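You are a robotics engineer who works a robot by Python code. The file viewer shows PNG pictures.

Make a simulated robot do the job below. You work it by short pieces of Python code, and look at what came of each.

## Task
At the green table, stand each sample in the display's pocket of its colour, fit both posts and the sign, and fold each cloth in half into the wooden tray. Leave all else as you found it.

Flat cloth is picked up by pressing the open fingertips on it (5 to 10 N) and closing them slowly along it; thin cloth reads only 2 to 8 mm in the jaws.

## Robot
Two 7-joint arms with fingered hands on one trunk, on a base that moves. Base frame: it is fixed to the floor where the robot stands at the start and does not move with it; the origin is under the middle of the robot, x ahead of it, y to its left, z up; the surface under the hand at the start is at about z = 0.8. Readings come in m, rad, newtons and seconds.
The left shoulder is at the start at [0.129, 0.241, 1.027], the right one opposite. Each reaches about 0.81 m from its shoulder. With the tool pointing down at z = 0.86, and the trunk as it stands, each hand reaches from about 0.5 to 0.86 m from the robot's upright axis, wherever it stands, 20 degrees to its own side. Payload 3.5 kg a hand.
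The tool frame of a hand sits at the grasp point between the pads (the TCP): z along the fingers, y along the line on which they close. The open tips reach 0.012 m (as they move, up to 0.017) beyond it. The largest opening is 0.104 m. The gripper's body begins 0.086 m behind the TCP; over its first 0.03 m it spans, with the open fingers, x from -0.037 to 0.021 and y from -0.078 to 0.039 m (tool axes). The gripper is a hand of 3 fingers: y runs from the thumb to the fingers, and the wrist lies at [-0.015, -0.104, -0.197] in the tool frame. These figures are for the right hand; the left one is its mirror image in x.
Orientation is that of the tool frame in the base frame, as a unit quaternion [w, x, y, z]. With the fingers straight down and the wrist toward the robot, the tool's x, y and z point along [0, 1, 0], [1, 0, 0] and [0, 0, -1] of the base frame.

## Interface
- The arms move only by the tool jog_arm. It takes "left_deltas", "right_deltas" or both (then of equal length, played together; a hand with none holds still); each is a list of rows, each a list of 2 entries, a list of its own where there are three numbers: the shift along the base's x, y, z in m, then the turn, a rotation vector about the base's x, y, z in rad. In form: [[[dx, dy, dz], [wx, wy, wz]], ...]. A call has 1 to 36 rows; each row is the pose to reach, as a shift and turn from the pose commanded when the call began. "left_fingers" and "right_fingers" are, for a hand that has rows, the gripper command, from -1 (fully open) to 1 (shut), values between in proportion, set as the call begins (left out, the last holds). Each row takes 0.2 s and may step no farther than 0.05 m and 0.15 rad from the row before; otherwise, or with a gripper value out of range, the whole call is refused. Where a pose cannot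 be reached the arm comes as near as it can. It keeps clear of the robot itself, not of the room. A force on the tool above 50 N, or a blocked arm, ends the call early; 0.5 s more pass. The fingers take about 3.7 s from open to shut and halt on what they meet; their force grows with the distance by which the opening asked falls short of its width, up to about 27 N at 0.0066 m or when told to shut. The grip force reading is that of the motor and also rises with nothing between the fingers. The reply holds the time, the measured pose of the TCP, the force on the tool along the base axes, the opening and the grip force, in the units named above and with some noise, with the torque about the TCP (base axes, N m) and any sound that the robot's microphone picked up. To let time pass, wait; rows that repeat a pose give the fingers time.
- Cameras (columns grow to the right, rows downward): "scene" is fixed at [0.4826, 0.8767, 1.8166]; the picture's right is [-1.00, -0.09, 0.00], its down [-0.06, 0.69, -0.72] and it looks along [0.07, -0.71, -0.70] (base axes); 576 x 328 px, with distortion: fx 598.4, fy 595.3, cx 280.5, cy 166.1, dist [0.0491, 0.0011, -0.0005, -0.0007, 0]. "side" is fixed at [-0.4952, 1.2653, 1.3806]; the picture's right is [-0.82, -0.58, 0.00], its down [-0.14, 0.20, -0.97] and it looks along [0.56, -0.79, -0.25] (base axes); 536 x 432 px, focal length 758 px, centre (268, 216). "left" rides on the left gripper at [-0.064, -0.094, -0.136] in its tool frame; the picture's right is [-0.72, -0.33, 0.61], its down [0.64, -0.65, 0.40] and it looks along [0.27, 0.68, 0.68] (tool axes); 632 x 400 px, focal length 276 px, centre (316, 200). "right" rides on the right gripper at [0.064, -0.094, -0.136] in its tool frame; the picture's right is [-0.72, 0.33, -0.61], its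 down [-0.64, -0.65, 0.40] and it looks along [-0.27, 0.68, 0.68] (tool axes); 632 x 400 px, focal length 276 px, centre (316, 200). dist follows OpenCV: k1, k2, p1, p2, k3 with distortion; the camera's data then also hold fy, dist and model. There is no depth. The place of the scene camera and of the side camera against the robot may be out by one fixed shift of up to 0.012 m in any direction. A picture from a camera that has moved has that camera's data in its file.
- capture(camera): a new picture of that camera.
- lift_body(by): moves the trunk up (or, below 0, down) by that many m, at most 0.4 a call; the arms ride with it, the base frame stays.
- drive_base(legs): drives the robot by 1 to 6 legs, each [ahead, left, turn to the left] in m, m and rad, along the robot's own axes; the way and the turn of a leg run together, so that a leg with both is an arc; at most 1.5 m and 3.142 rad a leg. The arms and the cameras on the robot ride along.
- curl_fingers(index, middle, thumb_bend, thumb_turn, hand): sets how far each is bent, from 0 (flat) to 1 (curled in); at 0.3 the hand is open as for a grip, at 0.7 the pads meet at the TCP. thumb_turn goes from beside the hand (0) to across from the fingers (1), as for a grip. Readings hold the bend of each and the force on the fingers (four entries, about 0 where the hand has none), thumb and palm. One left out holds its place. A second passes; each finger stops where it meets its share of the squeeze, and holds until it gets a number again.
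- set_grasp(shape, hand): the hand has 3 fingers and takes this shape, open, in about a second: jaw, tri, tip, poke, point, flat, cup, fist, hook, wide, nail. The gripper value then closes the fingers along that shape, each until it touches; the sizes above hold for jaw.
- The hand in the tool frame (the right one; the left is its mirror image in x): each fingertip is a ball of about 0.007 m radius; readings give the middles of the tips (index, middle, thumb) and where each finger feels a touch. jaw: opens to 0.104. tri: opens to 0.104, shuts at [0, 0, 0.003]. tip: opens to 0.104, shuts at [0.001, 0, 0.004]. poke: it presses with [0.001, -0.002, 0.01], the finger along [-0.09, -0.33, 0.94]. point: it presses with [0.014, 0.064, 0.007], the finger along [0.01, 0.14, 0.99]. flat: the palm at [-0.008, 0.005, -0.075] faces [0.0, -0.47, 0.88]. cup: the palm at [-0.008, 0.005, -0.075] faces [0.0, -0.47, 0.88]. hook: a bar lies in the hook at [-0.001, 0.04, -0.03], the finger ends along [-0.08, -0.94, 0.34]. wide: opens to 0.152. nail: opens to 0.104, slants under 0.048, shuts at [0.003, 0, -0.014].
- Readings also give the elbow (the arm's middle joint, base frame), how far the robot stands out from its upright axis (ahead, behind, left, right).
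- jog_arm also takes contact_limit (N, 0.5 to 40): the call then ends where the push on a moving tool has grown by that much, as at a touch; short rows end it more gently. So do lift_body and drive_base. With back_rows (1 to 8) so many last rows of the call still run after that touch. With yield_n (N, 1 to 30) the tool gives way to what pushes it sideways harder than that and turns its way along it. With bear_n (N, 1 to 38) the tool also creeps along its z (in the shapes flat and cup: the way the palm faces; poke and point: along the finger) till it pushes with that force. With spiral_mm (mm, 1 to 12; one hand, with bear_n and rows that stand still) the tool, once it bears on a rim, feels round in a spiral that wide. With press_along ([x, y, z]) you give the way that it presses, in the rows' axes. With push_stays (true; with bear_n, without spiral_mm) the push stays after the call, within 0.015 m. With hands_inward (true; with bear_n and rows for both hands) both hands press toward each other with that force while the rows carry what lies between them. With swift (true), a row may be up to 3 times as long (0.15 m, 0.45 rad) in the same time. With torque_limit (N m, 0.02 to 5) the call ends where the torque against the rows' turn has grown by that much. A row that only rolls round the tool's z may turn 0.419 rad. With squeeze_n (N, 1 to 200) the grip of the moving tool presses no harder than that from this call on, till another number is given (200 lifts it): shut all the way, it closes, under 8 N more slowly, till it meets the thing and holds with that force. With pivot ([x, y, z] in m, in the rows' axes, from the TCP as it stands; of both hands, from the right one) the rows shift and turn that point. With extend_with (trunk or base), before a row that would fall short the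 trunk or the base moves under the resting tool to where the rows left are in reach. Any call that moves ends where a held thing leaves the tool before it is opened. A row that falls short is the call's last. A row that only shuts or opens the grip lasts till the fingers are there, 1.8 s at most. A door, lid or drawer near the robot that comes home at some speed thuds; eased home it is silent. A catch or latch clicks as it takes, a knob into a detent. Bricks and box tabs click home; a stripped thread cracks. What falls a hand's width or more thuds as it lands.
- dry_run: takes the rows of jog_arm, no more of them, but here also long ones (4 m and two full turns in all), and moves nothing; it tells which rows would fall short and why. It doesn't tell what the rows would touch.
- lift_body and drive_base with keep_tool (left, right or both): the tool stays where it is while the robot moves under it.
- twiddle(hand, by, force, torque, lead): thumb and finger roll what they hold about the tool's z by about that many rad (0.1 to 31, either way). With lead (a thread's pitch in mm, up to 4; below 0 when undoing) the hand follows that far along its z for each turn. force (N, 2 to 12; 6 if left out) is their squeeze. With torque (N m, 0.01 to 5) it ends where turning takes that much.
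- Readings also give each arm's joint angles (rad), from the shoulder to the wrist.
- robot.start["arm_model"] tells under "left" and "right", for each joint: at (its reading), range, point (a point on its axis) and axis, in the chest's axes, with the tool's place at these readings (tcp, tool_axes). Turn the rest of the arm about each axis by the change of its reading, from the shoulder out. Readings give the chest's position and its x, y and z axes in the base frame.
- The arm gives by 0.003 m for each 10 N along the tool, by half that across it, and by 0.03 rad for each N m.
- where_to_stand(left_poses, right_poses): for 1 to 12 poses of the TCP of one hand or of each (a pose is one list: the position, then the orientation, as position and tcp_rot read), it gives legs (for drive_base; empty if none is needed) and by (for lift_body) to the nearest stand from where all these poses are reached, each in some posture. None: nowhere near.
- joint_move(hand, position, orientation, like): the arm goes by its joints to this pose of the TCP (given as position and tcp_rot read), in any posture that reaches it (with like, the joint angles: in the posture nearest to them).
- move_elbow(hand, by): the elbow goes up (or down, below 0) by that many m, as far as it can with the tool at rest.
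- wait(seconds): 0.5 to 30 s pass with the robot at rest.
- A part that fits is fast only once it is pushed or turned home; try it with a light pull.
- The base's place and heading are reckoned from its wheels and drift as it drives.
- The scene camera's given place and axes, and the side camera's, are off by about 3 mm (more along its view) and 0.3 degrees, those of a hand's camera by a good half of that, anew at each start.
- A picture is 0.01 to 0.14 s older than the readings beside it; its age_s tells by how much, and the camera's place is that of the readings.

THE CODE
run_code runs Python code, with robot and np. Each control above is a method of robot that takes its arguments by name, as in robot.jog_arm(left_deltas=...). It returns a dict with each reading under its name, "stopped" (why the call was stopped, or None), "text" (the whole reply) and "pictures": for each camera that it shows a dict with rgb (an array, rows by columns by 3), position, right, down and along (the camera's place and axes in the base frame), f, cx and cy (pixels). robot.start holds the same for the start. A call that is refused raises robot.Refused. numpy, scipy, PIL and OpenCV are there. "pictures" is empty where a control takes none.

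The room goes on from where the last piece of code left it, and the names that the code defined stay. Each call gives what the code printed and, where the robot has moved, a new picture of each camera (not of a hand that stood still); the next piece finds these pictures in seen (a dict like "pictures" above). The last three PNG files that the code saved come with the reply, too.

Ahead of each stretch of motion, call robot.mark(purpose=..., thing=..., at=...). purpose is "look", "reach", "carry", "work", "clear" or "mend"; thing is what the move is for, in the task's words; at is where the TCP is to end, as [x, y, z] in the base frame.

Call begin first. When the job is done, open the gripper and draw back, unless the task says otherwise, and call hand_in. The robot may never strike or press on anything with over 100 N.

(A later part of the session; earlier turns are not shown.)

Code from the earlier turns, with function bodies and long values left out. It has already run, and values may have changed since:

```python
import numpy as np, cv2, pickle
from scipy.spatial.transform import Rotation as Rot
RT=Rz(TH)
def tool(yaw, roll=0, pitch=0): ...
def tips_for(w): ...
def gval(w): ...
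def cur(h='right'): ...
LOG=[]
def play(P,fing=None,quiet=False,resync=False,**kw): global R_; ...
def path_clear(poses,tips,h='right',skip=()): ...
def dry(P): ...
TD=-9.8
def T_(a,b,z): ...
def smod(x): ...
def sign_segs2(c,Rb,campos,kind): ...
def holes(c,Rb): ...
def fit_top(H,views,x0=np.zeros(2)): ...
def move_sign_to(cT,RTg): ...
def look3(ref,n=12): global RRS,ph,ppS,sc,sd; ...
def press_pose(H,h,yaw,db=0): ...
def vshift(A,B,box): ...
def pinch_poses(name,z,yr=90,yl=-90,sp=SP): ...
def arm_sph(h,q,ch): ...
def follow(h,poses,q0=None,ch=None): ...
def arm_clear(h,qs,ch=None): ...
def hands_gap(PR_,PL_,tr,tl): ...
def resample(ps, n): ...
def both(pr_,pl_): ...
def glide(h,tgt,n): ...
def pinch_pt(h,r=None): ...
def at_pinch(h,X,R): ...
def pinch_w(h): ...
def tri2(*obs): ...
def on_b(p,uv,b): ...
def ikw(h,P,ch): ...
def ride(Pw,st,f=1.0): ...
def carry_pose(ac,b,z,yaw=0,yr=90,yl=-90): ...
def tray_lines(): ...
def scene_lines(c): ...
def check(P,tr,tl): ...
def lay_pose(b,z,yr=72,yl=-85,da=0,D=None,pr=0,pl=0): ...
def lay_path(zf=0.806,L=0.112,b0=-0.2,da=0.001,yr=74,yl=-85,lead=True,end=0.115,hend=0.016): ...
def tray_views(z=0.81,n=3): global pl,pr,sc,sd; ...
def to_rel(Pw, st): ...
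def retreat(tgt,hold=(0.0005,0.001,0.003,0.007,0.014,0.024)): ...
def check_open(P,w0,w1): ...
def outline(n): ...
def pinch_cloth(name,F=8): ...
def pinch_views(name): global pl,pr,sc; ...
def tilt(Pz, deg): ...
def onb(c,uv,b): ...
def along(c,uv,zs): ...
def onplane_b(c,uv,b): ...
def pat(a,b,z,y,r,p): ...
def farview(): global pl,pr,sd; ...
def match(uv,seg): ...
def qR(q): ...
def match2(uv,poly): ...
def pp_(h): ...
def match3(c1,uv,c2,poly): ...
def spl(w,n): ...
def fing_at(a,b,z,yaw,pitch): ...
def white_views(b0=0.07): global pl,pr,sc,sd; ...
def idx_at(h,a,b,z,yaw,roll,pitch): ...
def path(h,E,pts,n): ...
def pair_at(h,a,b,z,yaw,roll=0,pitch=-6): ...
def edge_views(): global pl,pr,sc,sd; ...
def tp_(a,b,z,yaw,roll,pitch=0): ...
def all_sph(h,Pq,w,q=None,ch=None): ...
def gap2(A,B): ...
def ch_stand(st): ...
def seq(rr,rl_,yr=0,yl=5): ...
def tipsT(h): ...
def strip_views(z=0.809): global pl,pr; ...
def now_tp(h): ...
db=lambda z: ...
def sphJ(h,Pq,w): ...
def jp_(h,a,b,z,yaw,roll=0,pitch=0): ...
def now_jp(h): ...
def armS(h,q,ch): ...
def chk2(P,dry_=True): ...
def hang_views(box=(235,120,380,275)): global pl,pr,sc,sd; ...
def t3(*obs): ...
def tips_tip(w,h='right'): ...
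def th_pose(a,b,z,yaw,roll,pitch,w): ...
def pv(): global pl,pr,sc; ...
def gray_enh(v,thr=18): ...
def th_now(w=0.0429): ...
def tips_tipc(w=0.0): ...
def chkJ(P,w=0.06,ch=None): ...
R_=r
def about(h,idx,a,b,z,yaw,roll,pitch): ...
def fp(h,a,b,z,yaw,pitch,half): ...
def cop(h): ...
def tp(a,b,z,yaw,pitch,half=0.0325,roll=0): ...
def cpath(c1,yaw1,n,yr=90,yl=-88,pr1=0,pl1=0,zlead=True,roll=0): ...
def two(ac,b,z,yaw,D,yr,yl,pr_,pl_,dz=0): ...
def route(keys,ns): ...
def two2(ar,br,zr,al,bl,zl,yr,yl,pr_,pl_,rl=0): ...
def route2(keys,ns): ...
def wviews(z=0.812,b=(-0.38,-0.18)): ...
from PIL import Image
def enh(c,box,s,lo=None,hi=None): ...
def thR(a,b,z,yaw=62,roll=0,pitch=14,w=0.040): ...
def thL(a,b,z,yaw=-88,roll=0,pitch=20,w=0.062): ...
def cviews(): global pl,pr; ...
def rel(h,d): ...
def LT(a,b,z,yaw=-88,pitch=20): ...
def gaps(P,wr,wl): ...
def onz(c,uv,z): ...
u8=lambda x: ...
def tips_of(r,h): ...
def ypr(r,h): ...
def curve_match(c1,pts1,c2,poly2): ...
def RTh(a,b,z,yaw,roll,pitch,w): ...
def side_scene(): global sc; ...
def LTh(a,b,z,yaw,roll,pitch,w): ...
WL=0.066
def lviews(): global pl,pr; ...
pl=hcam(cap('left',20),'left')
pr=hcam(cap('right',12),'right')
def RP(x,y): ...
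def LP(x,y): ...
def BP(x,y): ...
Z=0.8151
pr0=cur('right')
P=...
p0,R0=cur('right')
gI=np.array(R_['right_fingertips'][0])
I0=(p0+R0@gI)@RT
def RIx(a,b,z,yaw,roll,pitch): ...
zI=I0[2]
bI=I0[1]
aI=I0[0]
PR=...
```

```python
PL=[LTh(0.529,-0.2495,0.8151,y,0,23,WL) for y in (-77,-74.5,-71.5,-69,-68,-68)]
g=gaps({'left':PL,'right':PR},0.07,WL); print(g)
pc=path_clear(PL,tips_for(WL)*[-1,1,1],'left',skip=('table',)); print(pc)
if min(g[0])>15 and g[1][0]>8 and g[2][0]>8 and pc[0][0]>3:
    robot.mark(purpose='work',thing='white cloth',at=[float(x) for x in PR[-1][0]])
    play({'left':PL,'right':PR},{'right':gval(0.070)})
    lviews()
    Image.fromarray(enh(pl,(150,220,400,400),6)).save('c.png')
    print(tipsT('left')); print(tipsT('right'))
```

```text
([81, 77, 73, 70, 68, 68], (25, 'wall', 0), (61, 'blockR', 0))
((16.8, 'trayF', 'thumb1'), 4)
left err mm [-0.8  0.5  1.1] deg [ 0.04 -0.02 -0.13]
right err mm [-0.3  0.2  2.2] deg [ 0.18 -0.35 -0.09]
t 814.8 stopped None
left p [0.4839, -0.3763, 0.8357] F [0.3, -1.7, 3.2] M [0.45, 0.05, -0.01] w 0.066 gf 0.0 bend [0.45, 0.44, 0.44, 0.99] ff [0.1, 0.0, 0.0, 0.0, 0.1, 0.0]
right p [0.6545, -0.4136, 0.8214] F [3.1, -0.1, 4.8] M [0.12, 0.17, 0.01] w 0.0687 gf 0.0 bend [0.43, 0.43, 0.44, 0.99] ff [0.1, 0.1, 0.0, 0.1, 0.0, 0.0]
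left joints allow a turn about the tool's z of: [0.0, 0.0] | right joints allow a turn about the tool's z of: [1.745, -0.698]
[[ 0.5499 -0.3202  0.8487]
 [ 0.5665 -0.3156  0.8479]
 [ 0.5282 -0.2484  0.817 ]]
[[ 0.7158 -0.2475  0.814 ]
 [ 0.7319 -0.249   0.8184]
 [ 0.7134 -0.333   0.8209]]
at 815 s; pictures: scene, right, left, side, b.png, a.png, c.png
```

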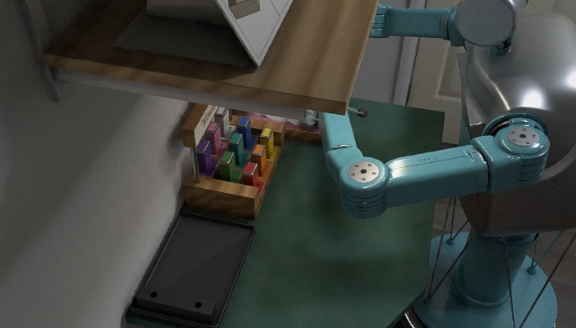

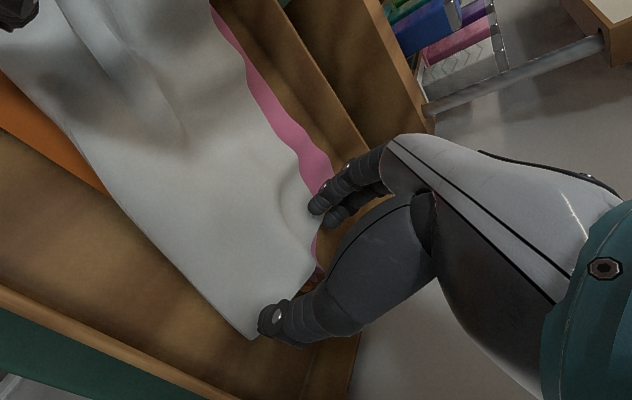

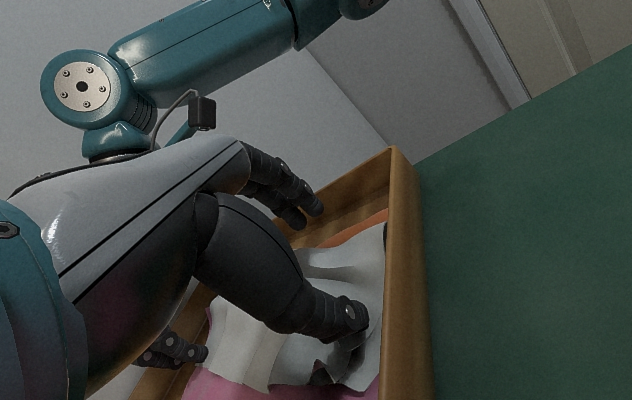

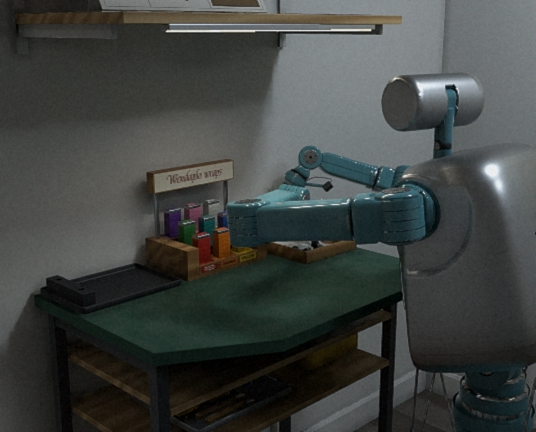

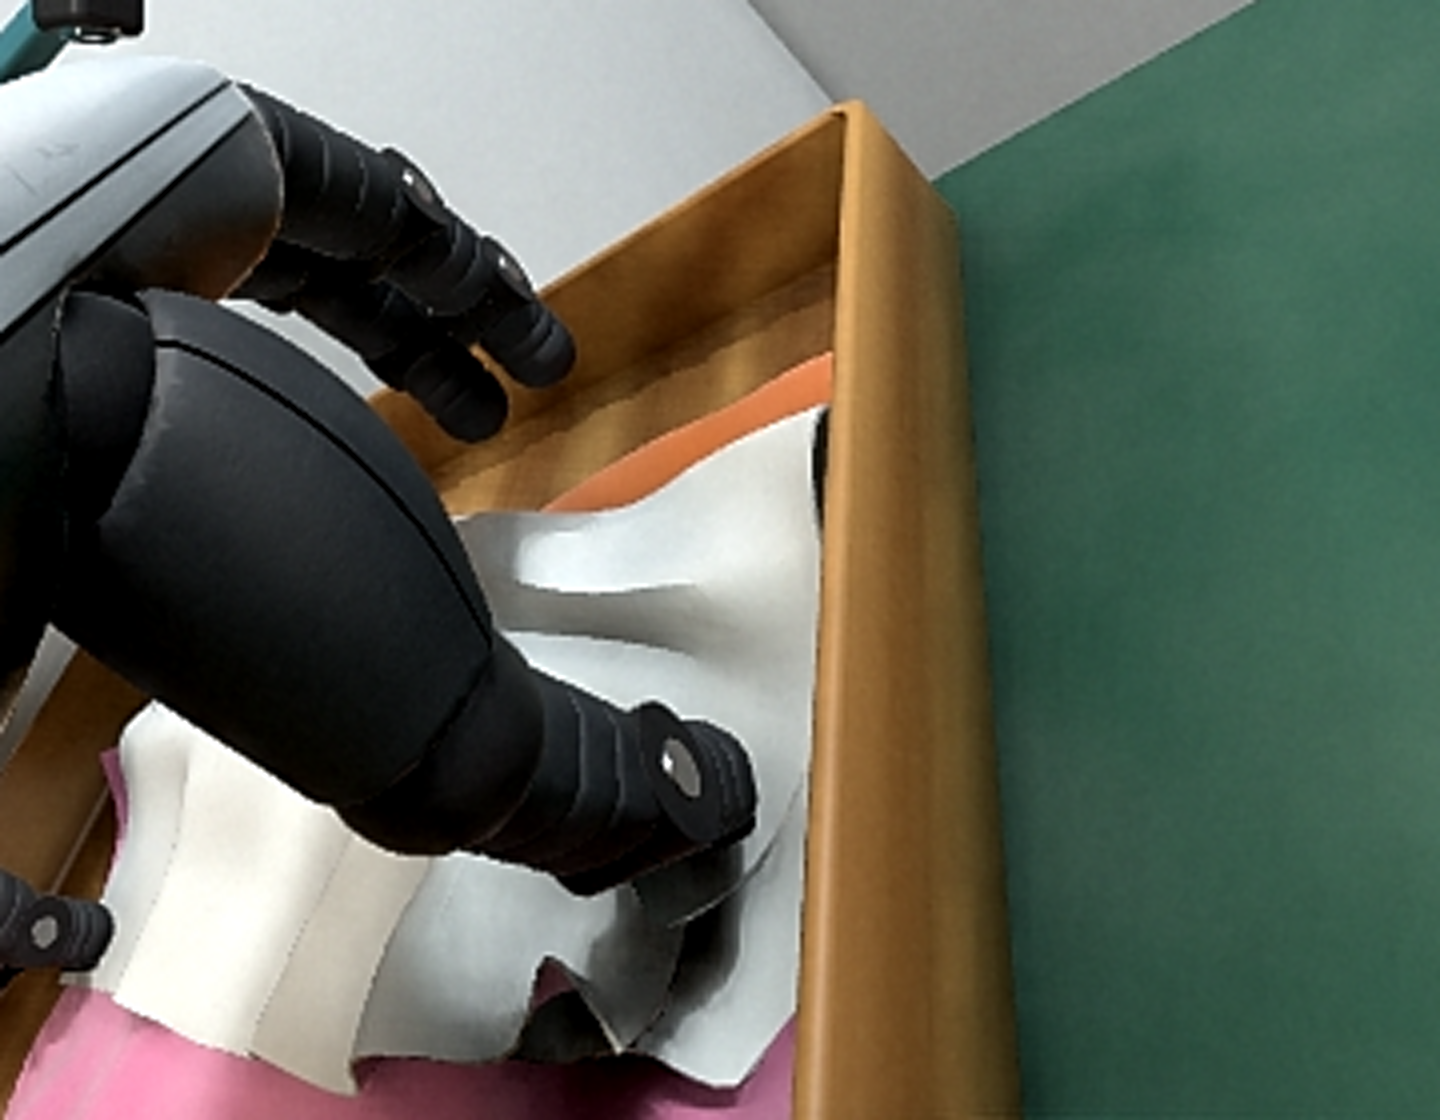

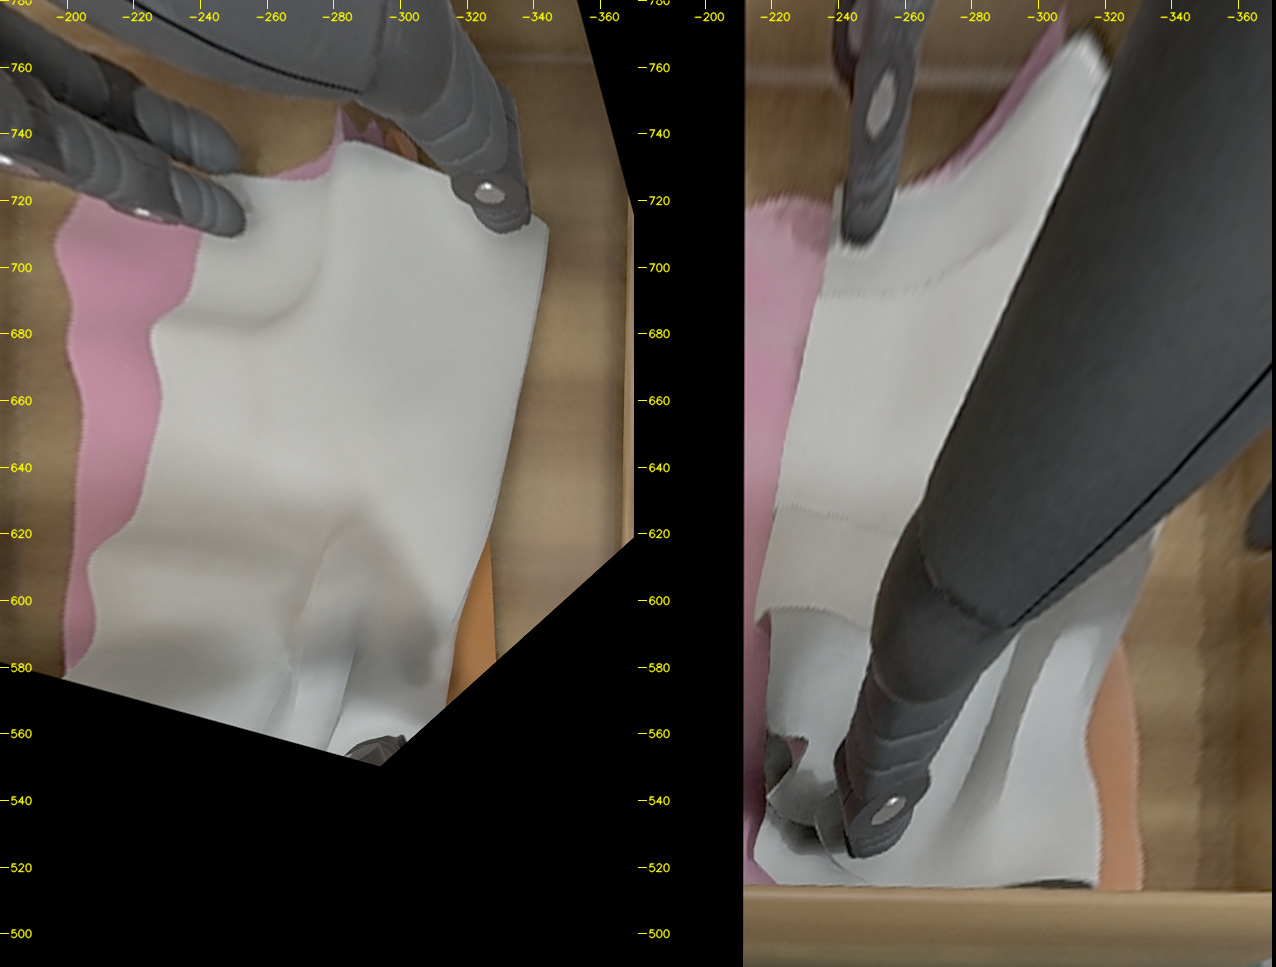

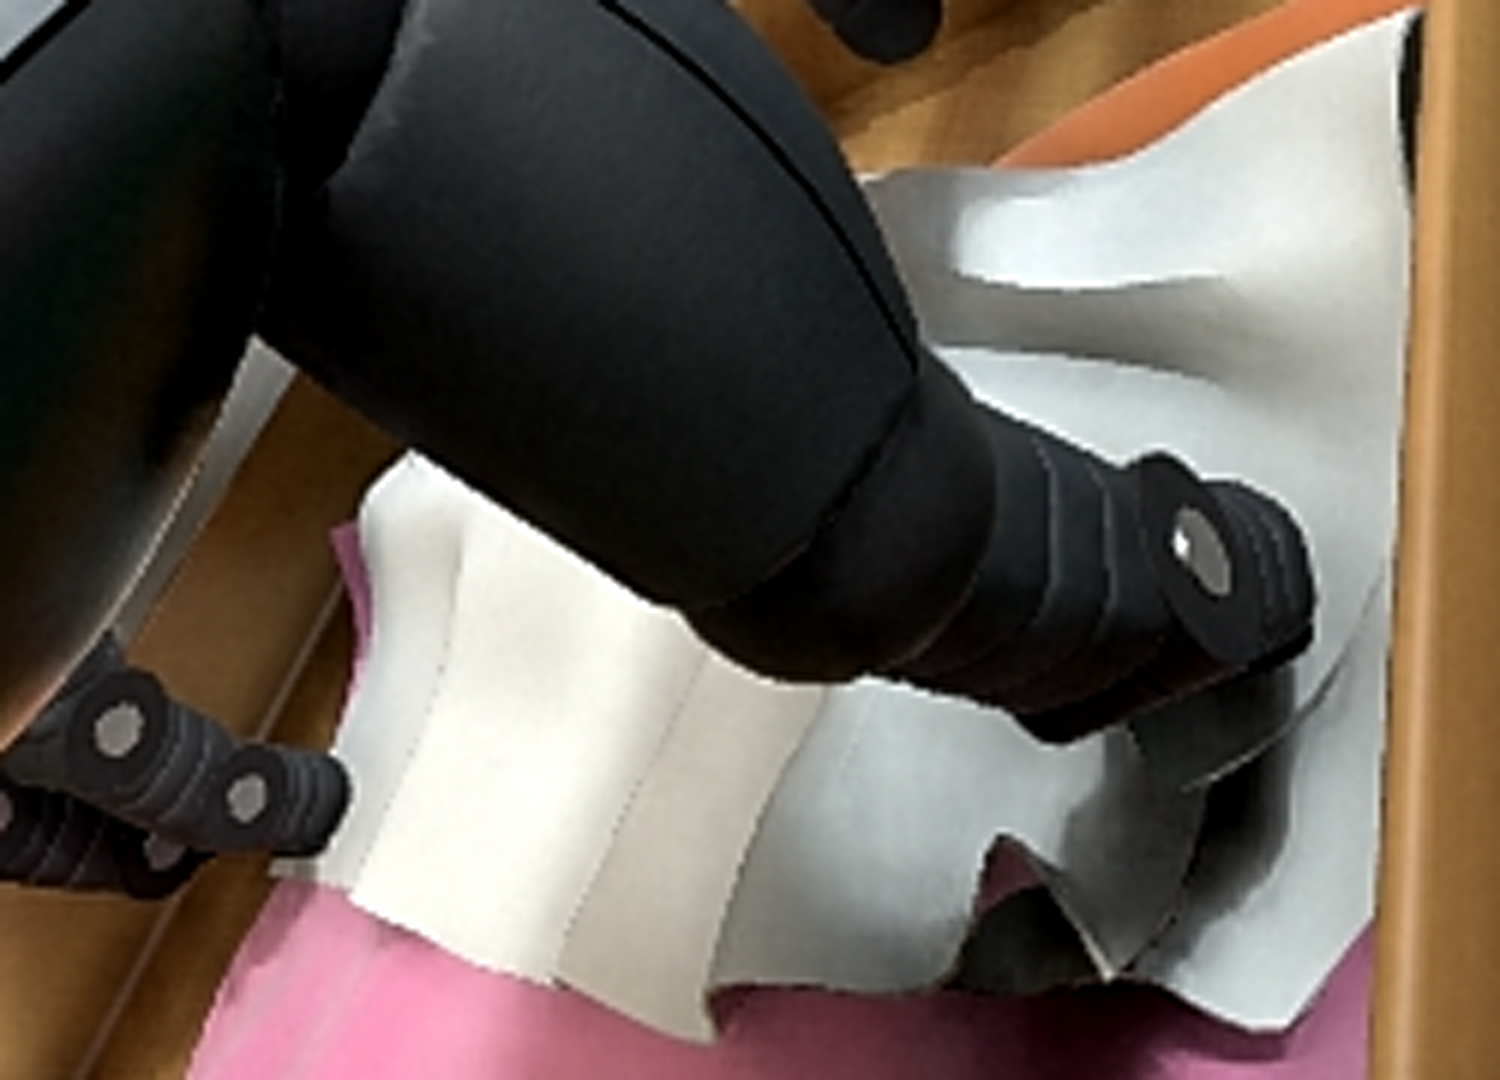

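```python
da=[0.003,0.008,0.013,0.018,0.022,0.0255,0.027]; dl=[0,0,0.001,0.0045,0.0085,0.012,0.0135]
PR=[RIx(aI-0.015+d,bI,zI-0.0015,86,14,-3.5) for d in da]
PL=[LTh(0.529+d,-0.2495,0.8147,-68,0,23,WL) for d in dl]
g=gaps({'left':PL,'right':PR},0.07,WL); print(g)
pc=path_clear(PR,tips_for(0.069),skip=('table',)); print(pc)
print(dry({'left':PL,'right':PR}))
```

```text
([70, 72, 75, 75, 75, 75, 75], (13, 'wall', 6), (61, 'blockR', 6))
((4.4, 'trayB', 'middle2'), 6)
every row is in reach
at 815 s; pictures: scene, side
```

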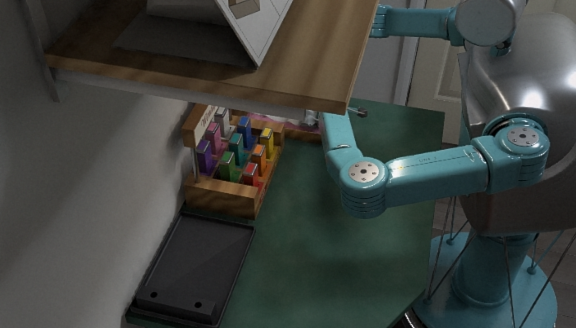

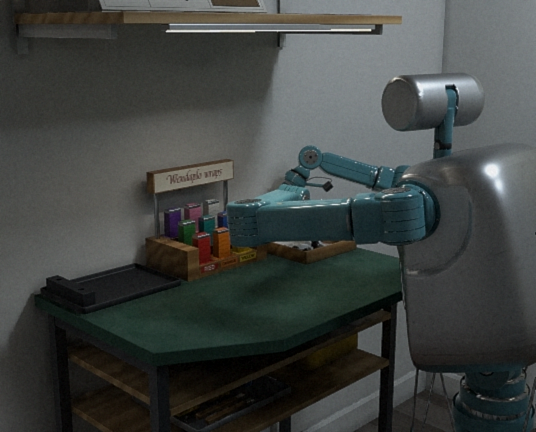

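```python
da=[0.003,0.008,0.013,0.018,0.022,0.025,0.026]; dl=[0,0,0.001,0.0045,0.0085,0.012,0.013]
PR=[RIx(aI-0.015+d,bI,zI-0.0015,86,14,-3.5) for d in da]
PL=[LTh(0.529+d,-0.2495,0.8147,-68,0,23,WL) for d in dl]
robot.mark(purpose='work',thing='cloths in the tray',at=[float(x) for x in PR[-1][0]])
play({'left':PL,'right':PR},{'right':gval(0.070)})
lviews()
Image.fromarray(enh(pl,(150,200,440,400),5)).save('c.png')
print(tipsT('left')); print(tipsT('right'))
```

```text
left err mm [-1.3  0.4  1. ] deg [ 0.01  0.11 -0.03]
right err mm [-1.4  0.8  2.1] deg [0.32 0.   0.15]
t 816.5 stopped None
left p [0.4962, -0.3786, 0.8352] F [-0.5, -1.9, 3.0] M [0.43, 0.08, 0.03] w 0.0639 gf 0.0 bend [0.45, 0.44, 0.46, 0.99] ff [0.0, 0.0, 0.0, 0.0, 0.0, 0.0]
right p [0.679, -0.4174, 0.8216] F [-0.5, 0.4, 3.3] M [0.06, 0.04, 0.04] w 0.0687 gf 0.0 bend [0.43, 0.43, 0.44, 0.99] ff [0.0, 0.1, 0.1, 0.0, 0.0, 0.1]
left joints allow a turn about the tool's z of: [0.0, 0.0] | right joints allow a turn about the tool's z of: [1.92, -0.349]
[[ 0.5625 -0.3203  0.8482]
 [ 0.5791 -0.3157  0.8473]
 [ 0.5402 -0.2483  0.8178]]
[[ 0.7387 -0.2469  0.8137]
 [ 0.7565 -0.2484  0.8186]
 [ 0.7383 -0.3325  0.821 ]]
at 817 s; pictures: scene, right, left, side, b.png, a.png, c.png
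```

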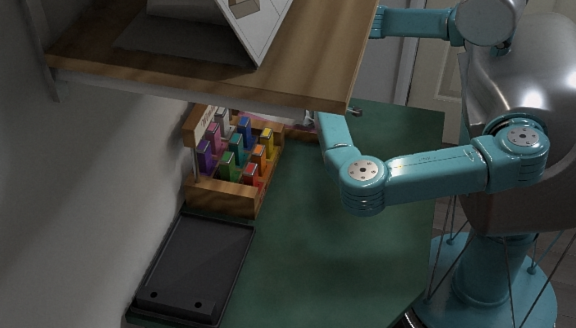

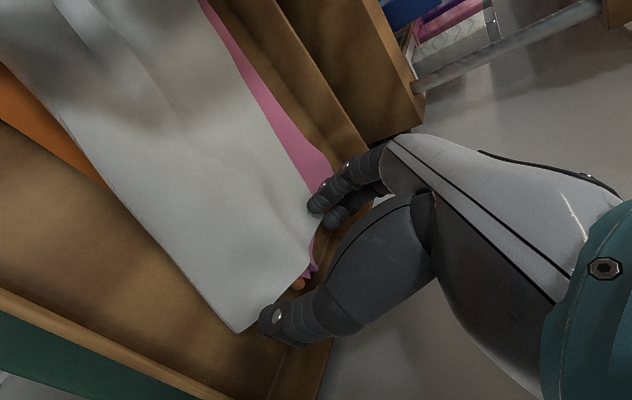

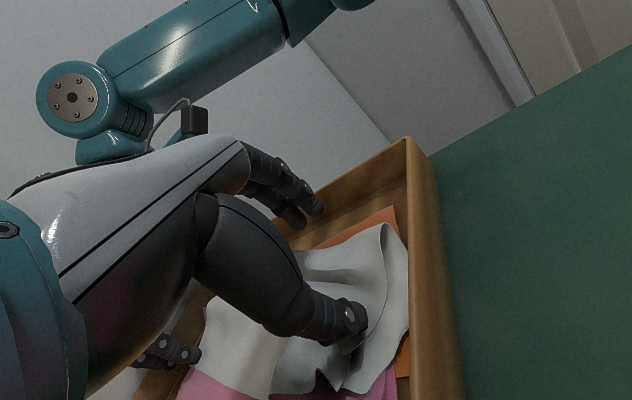

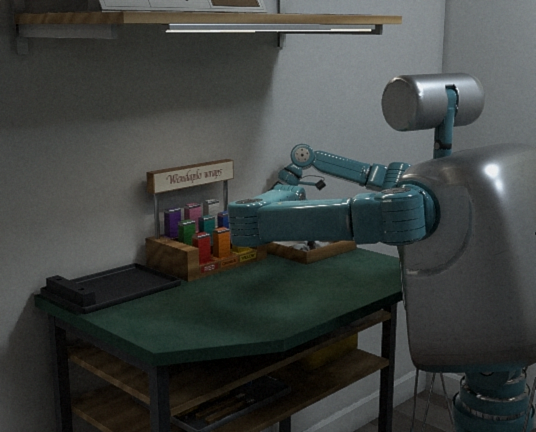

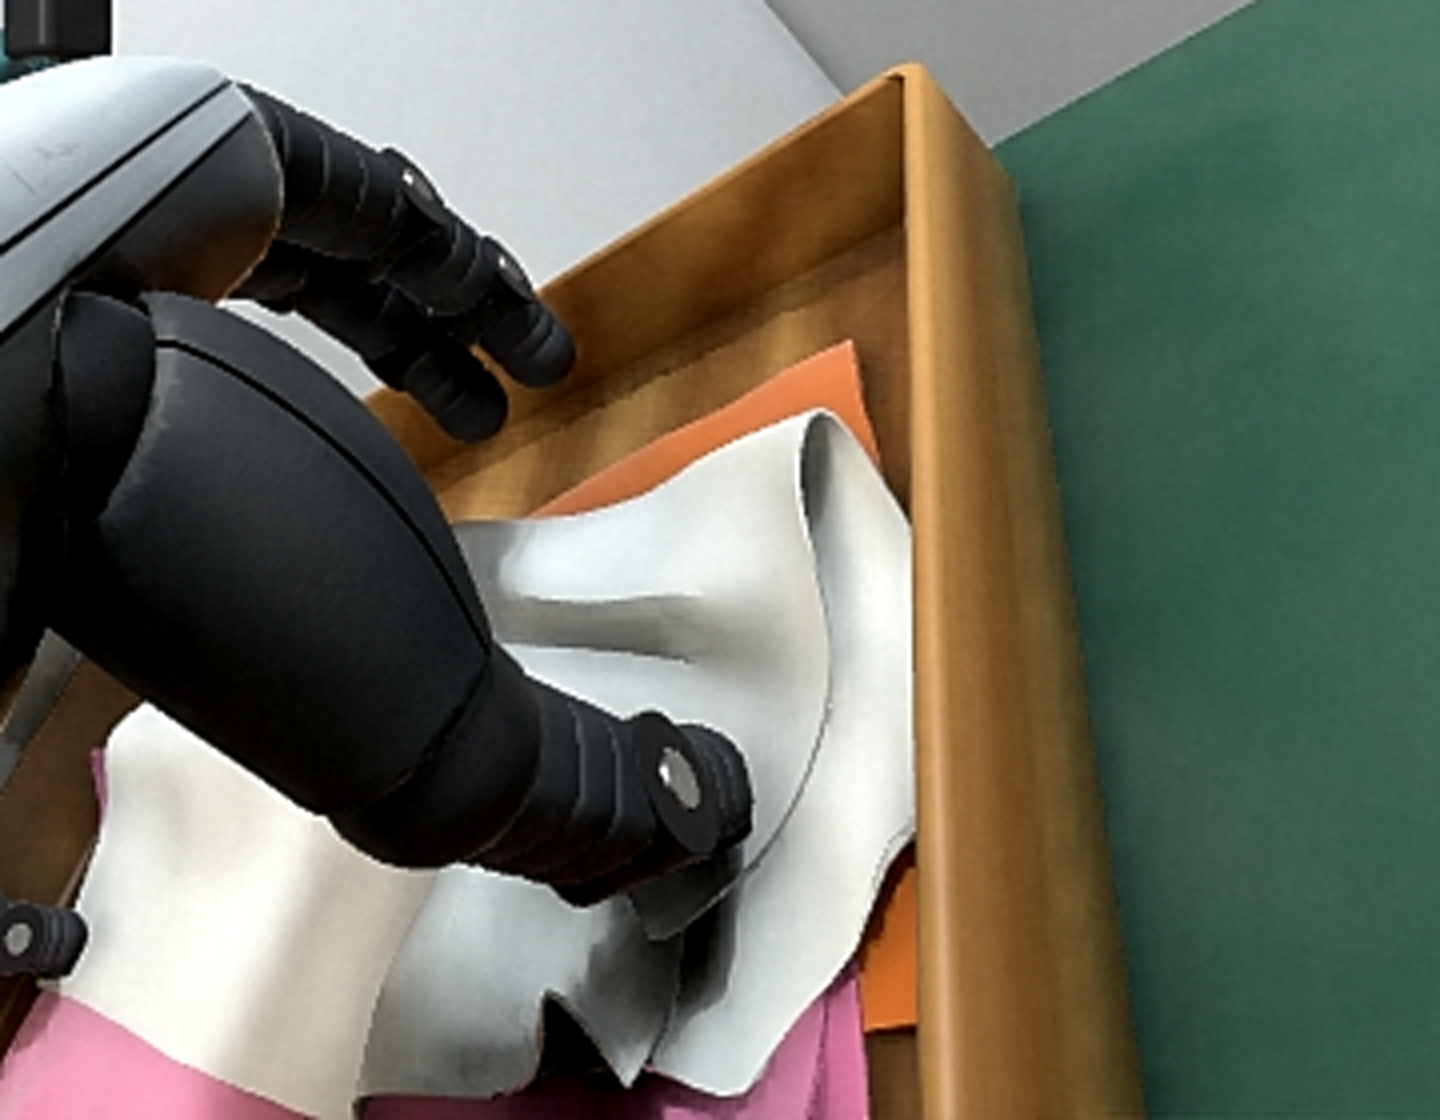

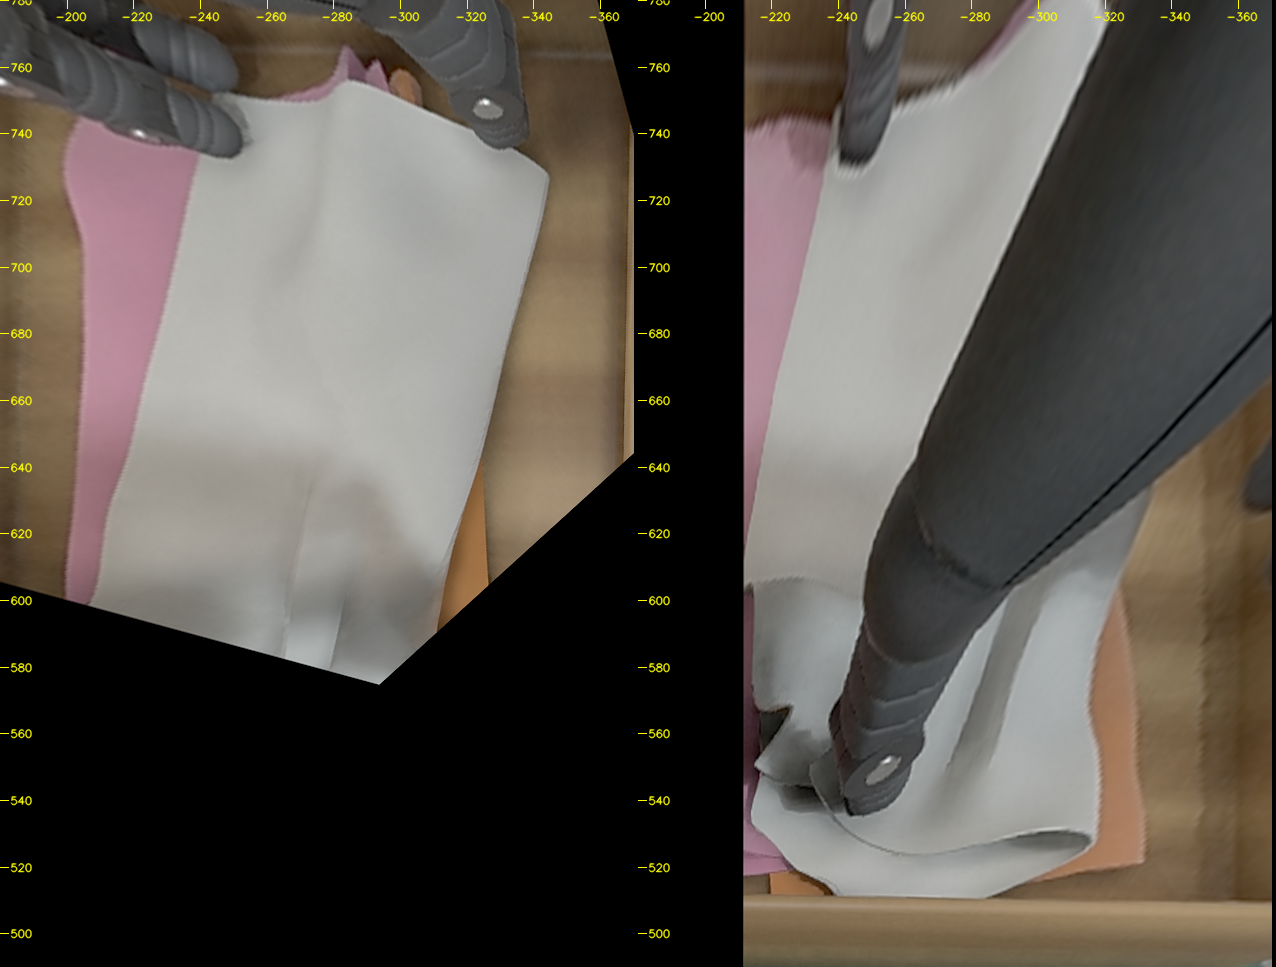

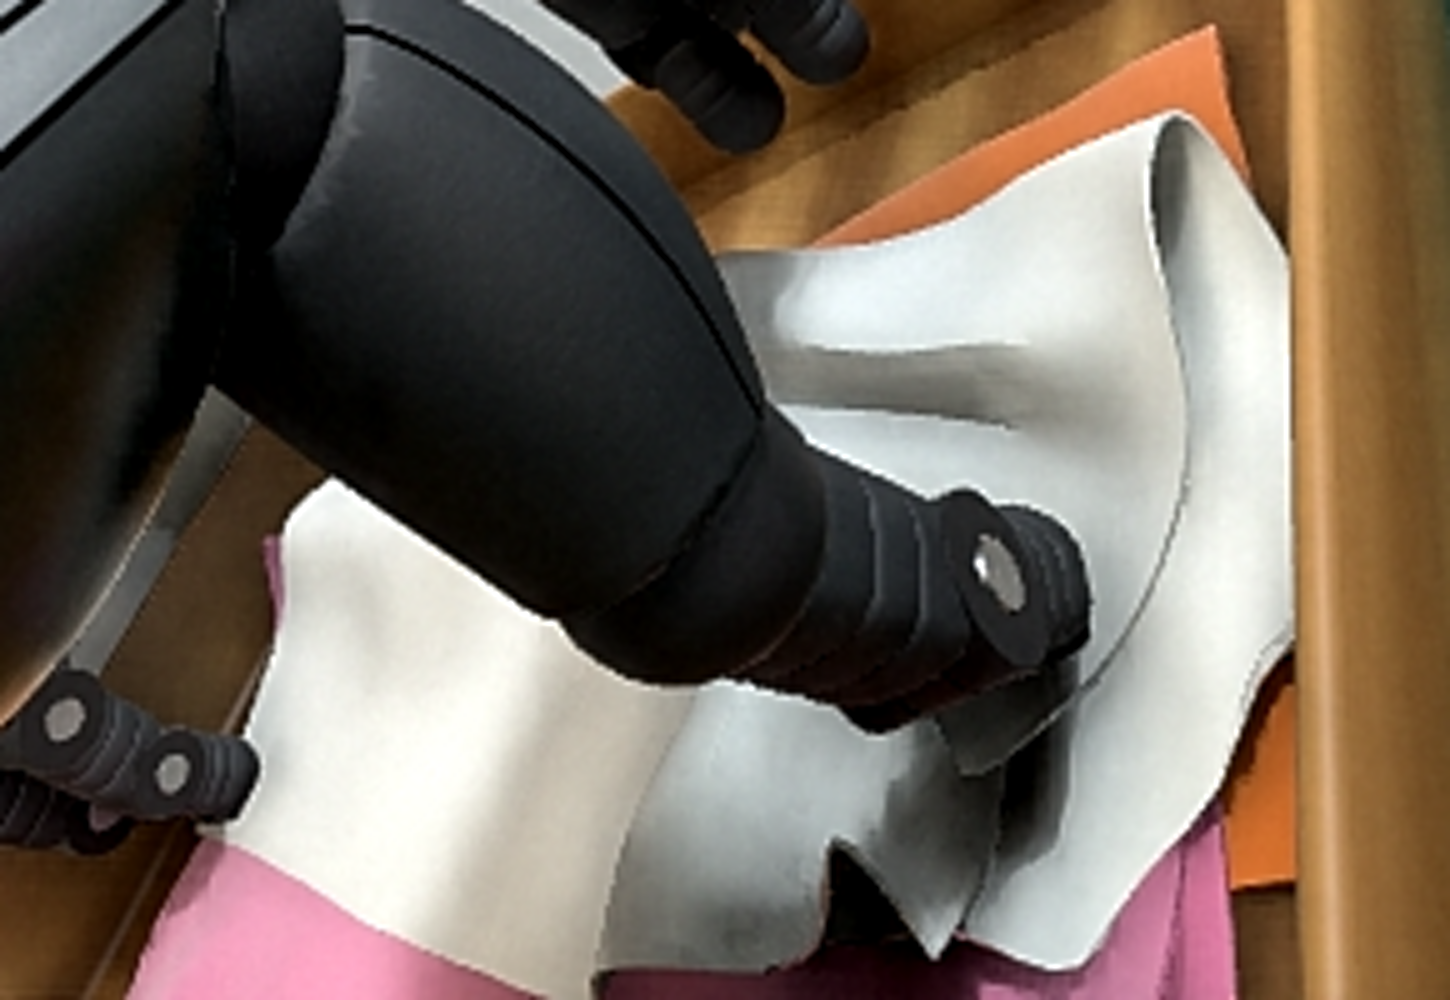

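```python
a1=aI+0.011
PR=[RIx(a1-0.001,bI,zI+0.006,86,14,-3.5),RIx(a1-0.004,bI,zI+0.020,86,14,-3.5),RIx(a1-0.010,bI,zI+0.036,86,14,-3.5),RIx(a1-0.018,bI,zI+0.046,86,14,-3.5),RIx(a1-0.022,bI,zI+0.050,86,14,-3.5)]
Z=0.8157
PL=[LTh(0.542,-0.2495,0.8152,-68,0,23,WL),LTh(0.542,-0.2495,Z,-68,0,23,WL)]+[LTh(a,-0.2495,Z,-68,0,23,WL) for a in (0.540,0.536,0.532,0.528)]
PR=PR+[PR[-1]]
g=gaps({'left':PL,'right':PR},0.07,WL); print(g); d=dry({'left':PL,'right':PR}); print(d)
if min(g[0])>15 and g[1][0]>8 and g[2][0]>8 and 'every row' in d:
    robot.mark(purpose='work',thing='white cloth',at=[float(x) for x in PL[-1][0]])
    play({'left':PL,'right':PR})
    lviews()
    Image.fromarray(enh(pl,(150,200,440,400),5)).save('c.png')
    print(tipsT('left')); print(tipsT('right'))
```

```text
([79, 86, 96, 101, 104, 106], (15, 'wall', 0), (62, 'blockR', 0))
every row is in reach
left err mm [-0.2  0.1  1.1] deg [-0.09 -0.01 -0.01]
right err mm [-1.  -0.5 -0.3] deg [-0.14 -0.07 -0.03]
t 818.4 stopped None
left p [0.4835, -0.3765, 0.8363] F [0.5, -2.1, 1.9] M [0.42, 0.07, -0.03] w 0.0645 gf 0.0 bend [0.45, 0.44, 0.46, 1.0] ff [0.0, 0.0, 0.0, 0.0, 0.1, 0.0]
right p [0.6577, -0.4149, 0.8707] F [1.3, -0.3, 0.3] M [0.02, 0.16, 0.06] w 0.0684 gf 0.0 bend [0.43, 0.43, 0.44, 0.99] ff [0.0, 0.1, 0.1, 0.0, 0.1, 0.0]
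left joints allow a turn about the tool's z of: [0.0, 0.0] | right joints allow a turn about the tool's z of: [2.269, -0.524]
[[ 0.5496 -0.3204  0.8493]
 [ 0.5662 -0.3158  0.8486]
 [ 0.5282 -0.2479  0.8173]]
[[ 0.7174 -0.2482  0.8625]
 [ 0.7352 -0.2497  0.8674]
 [ 0.7168 -0.3337  0.8705]]
at 819 s; pictures: scene, right, left, side, b.png, a.png, c.png
```

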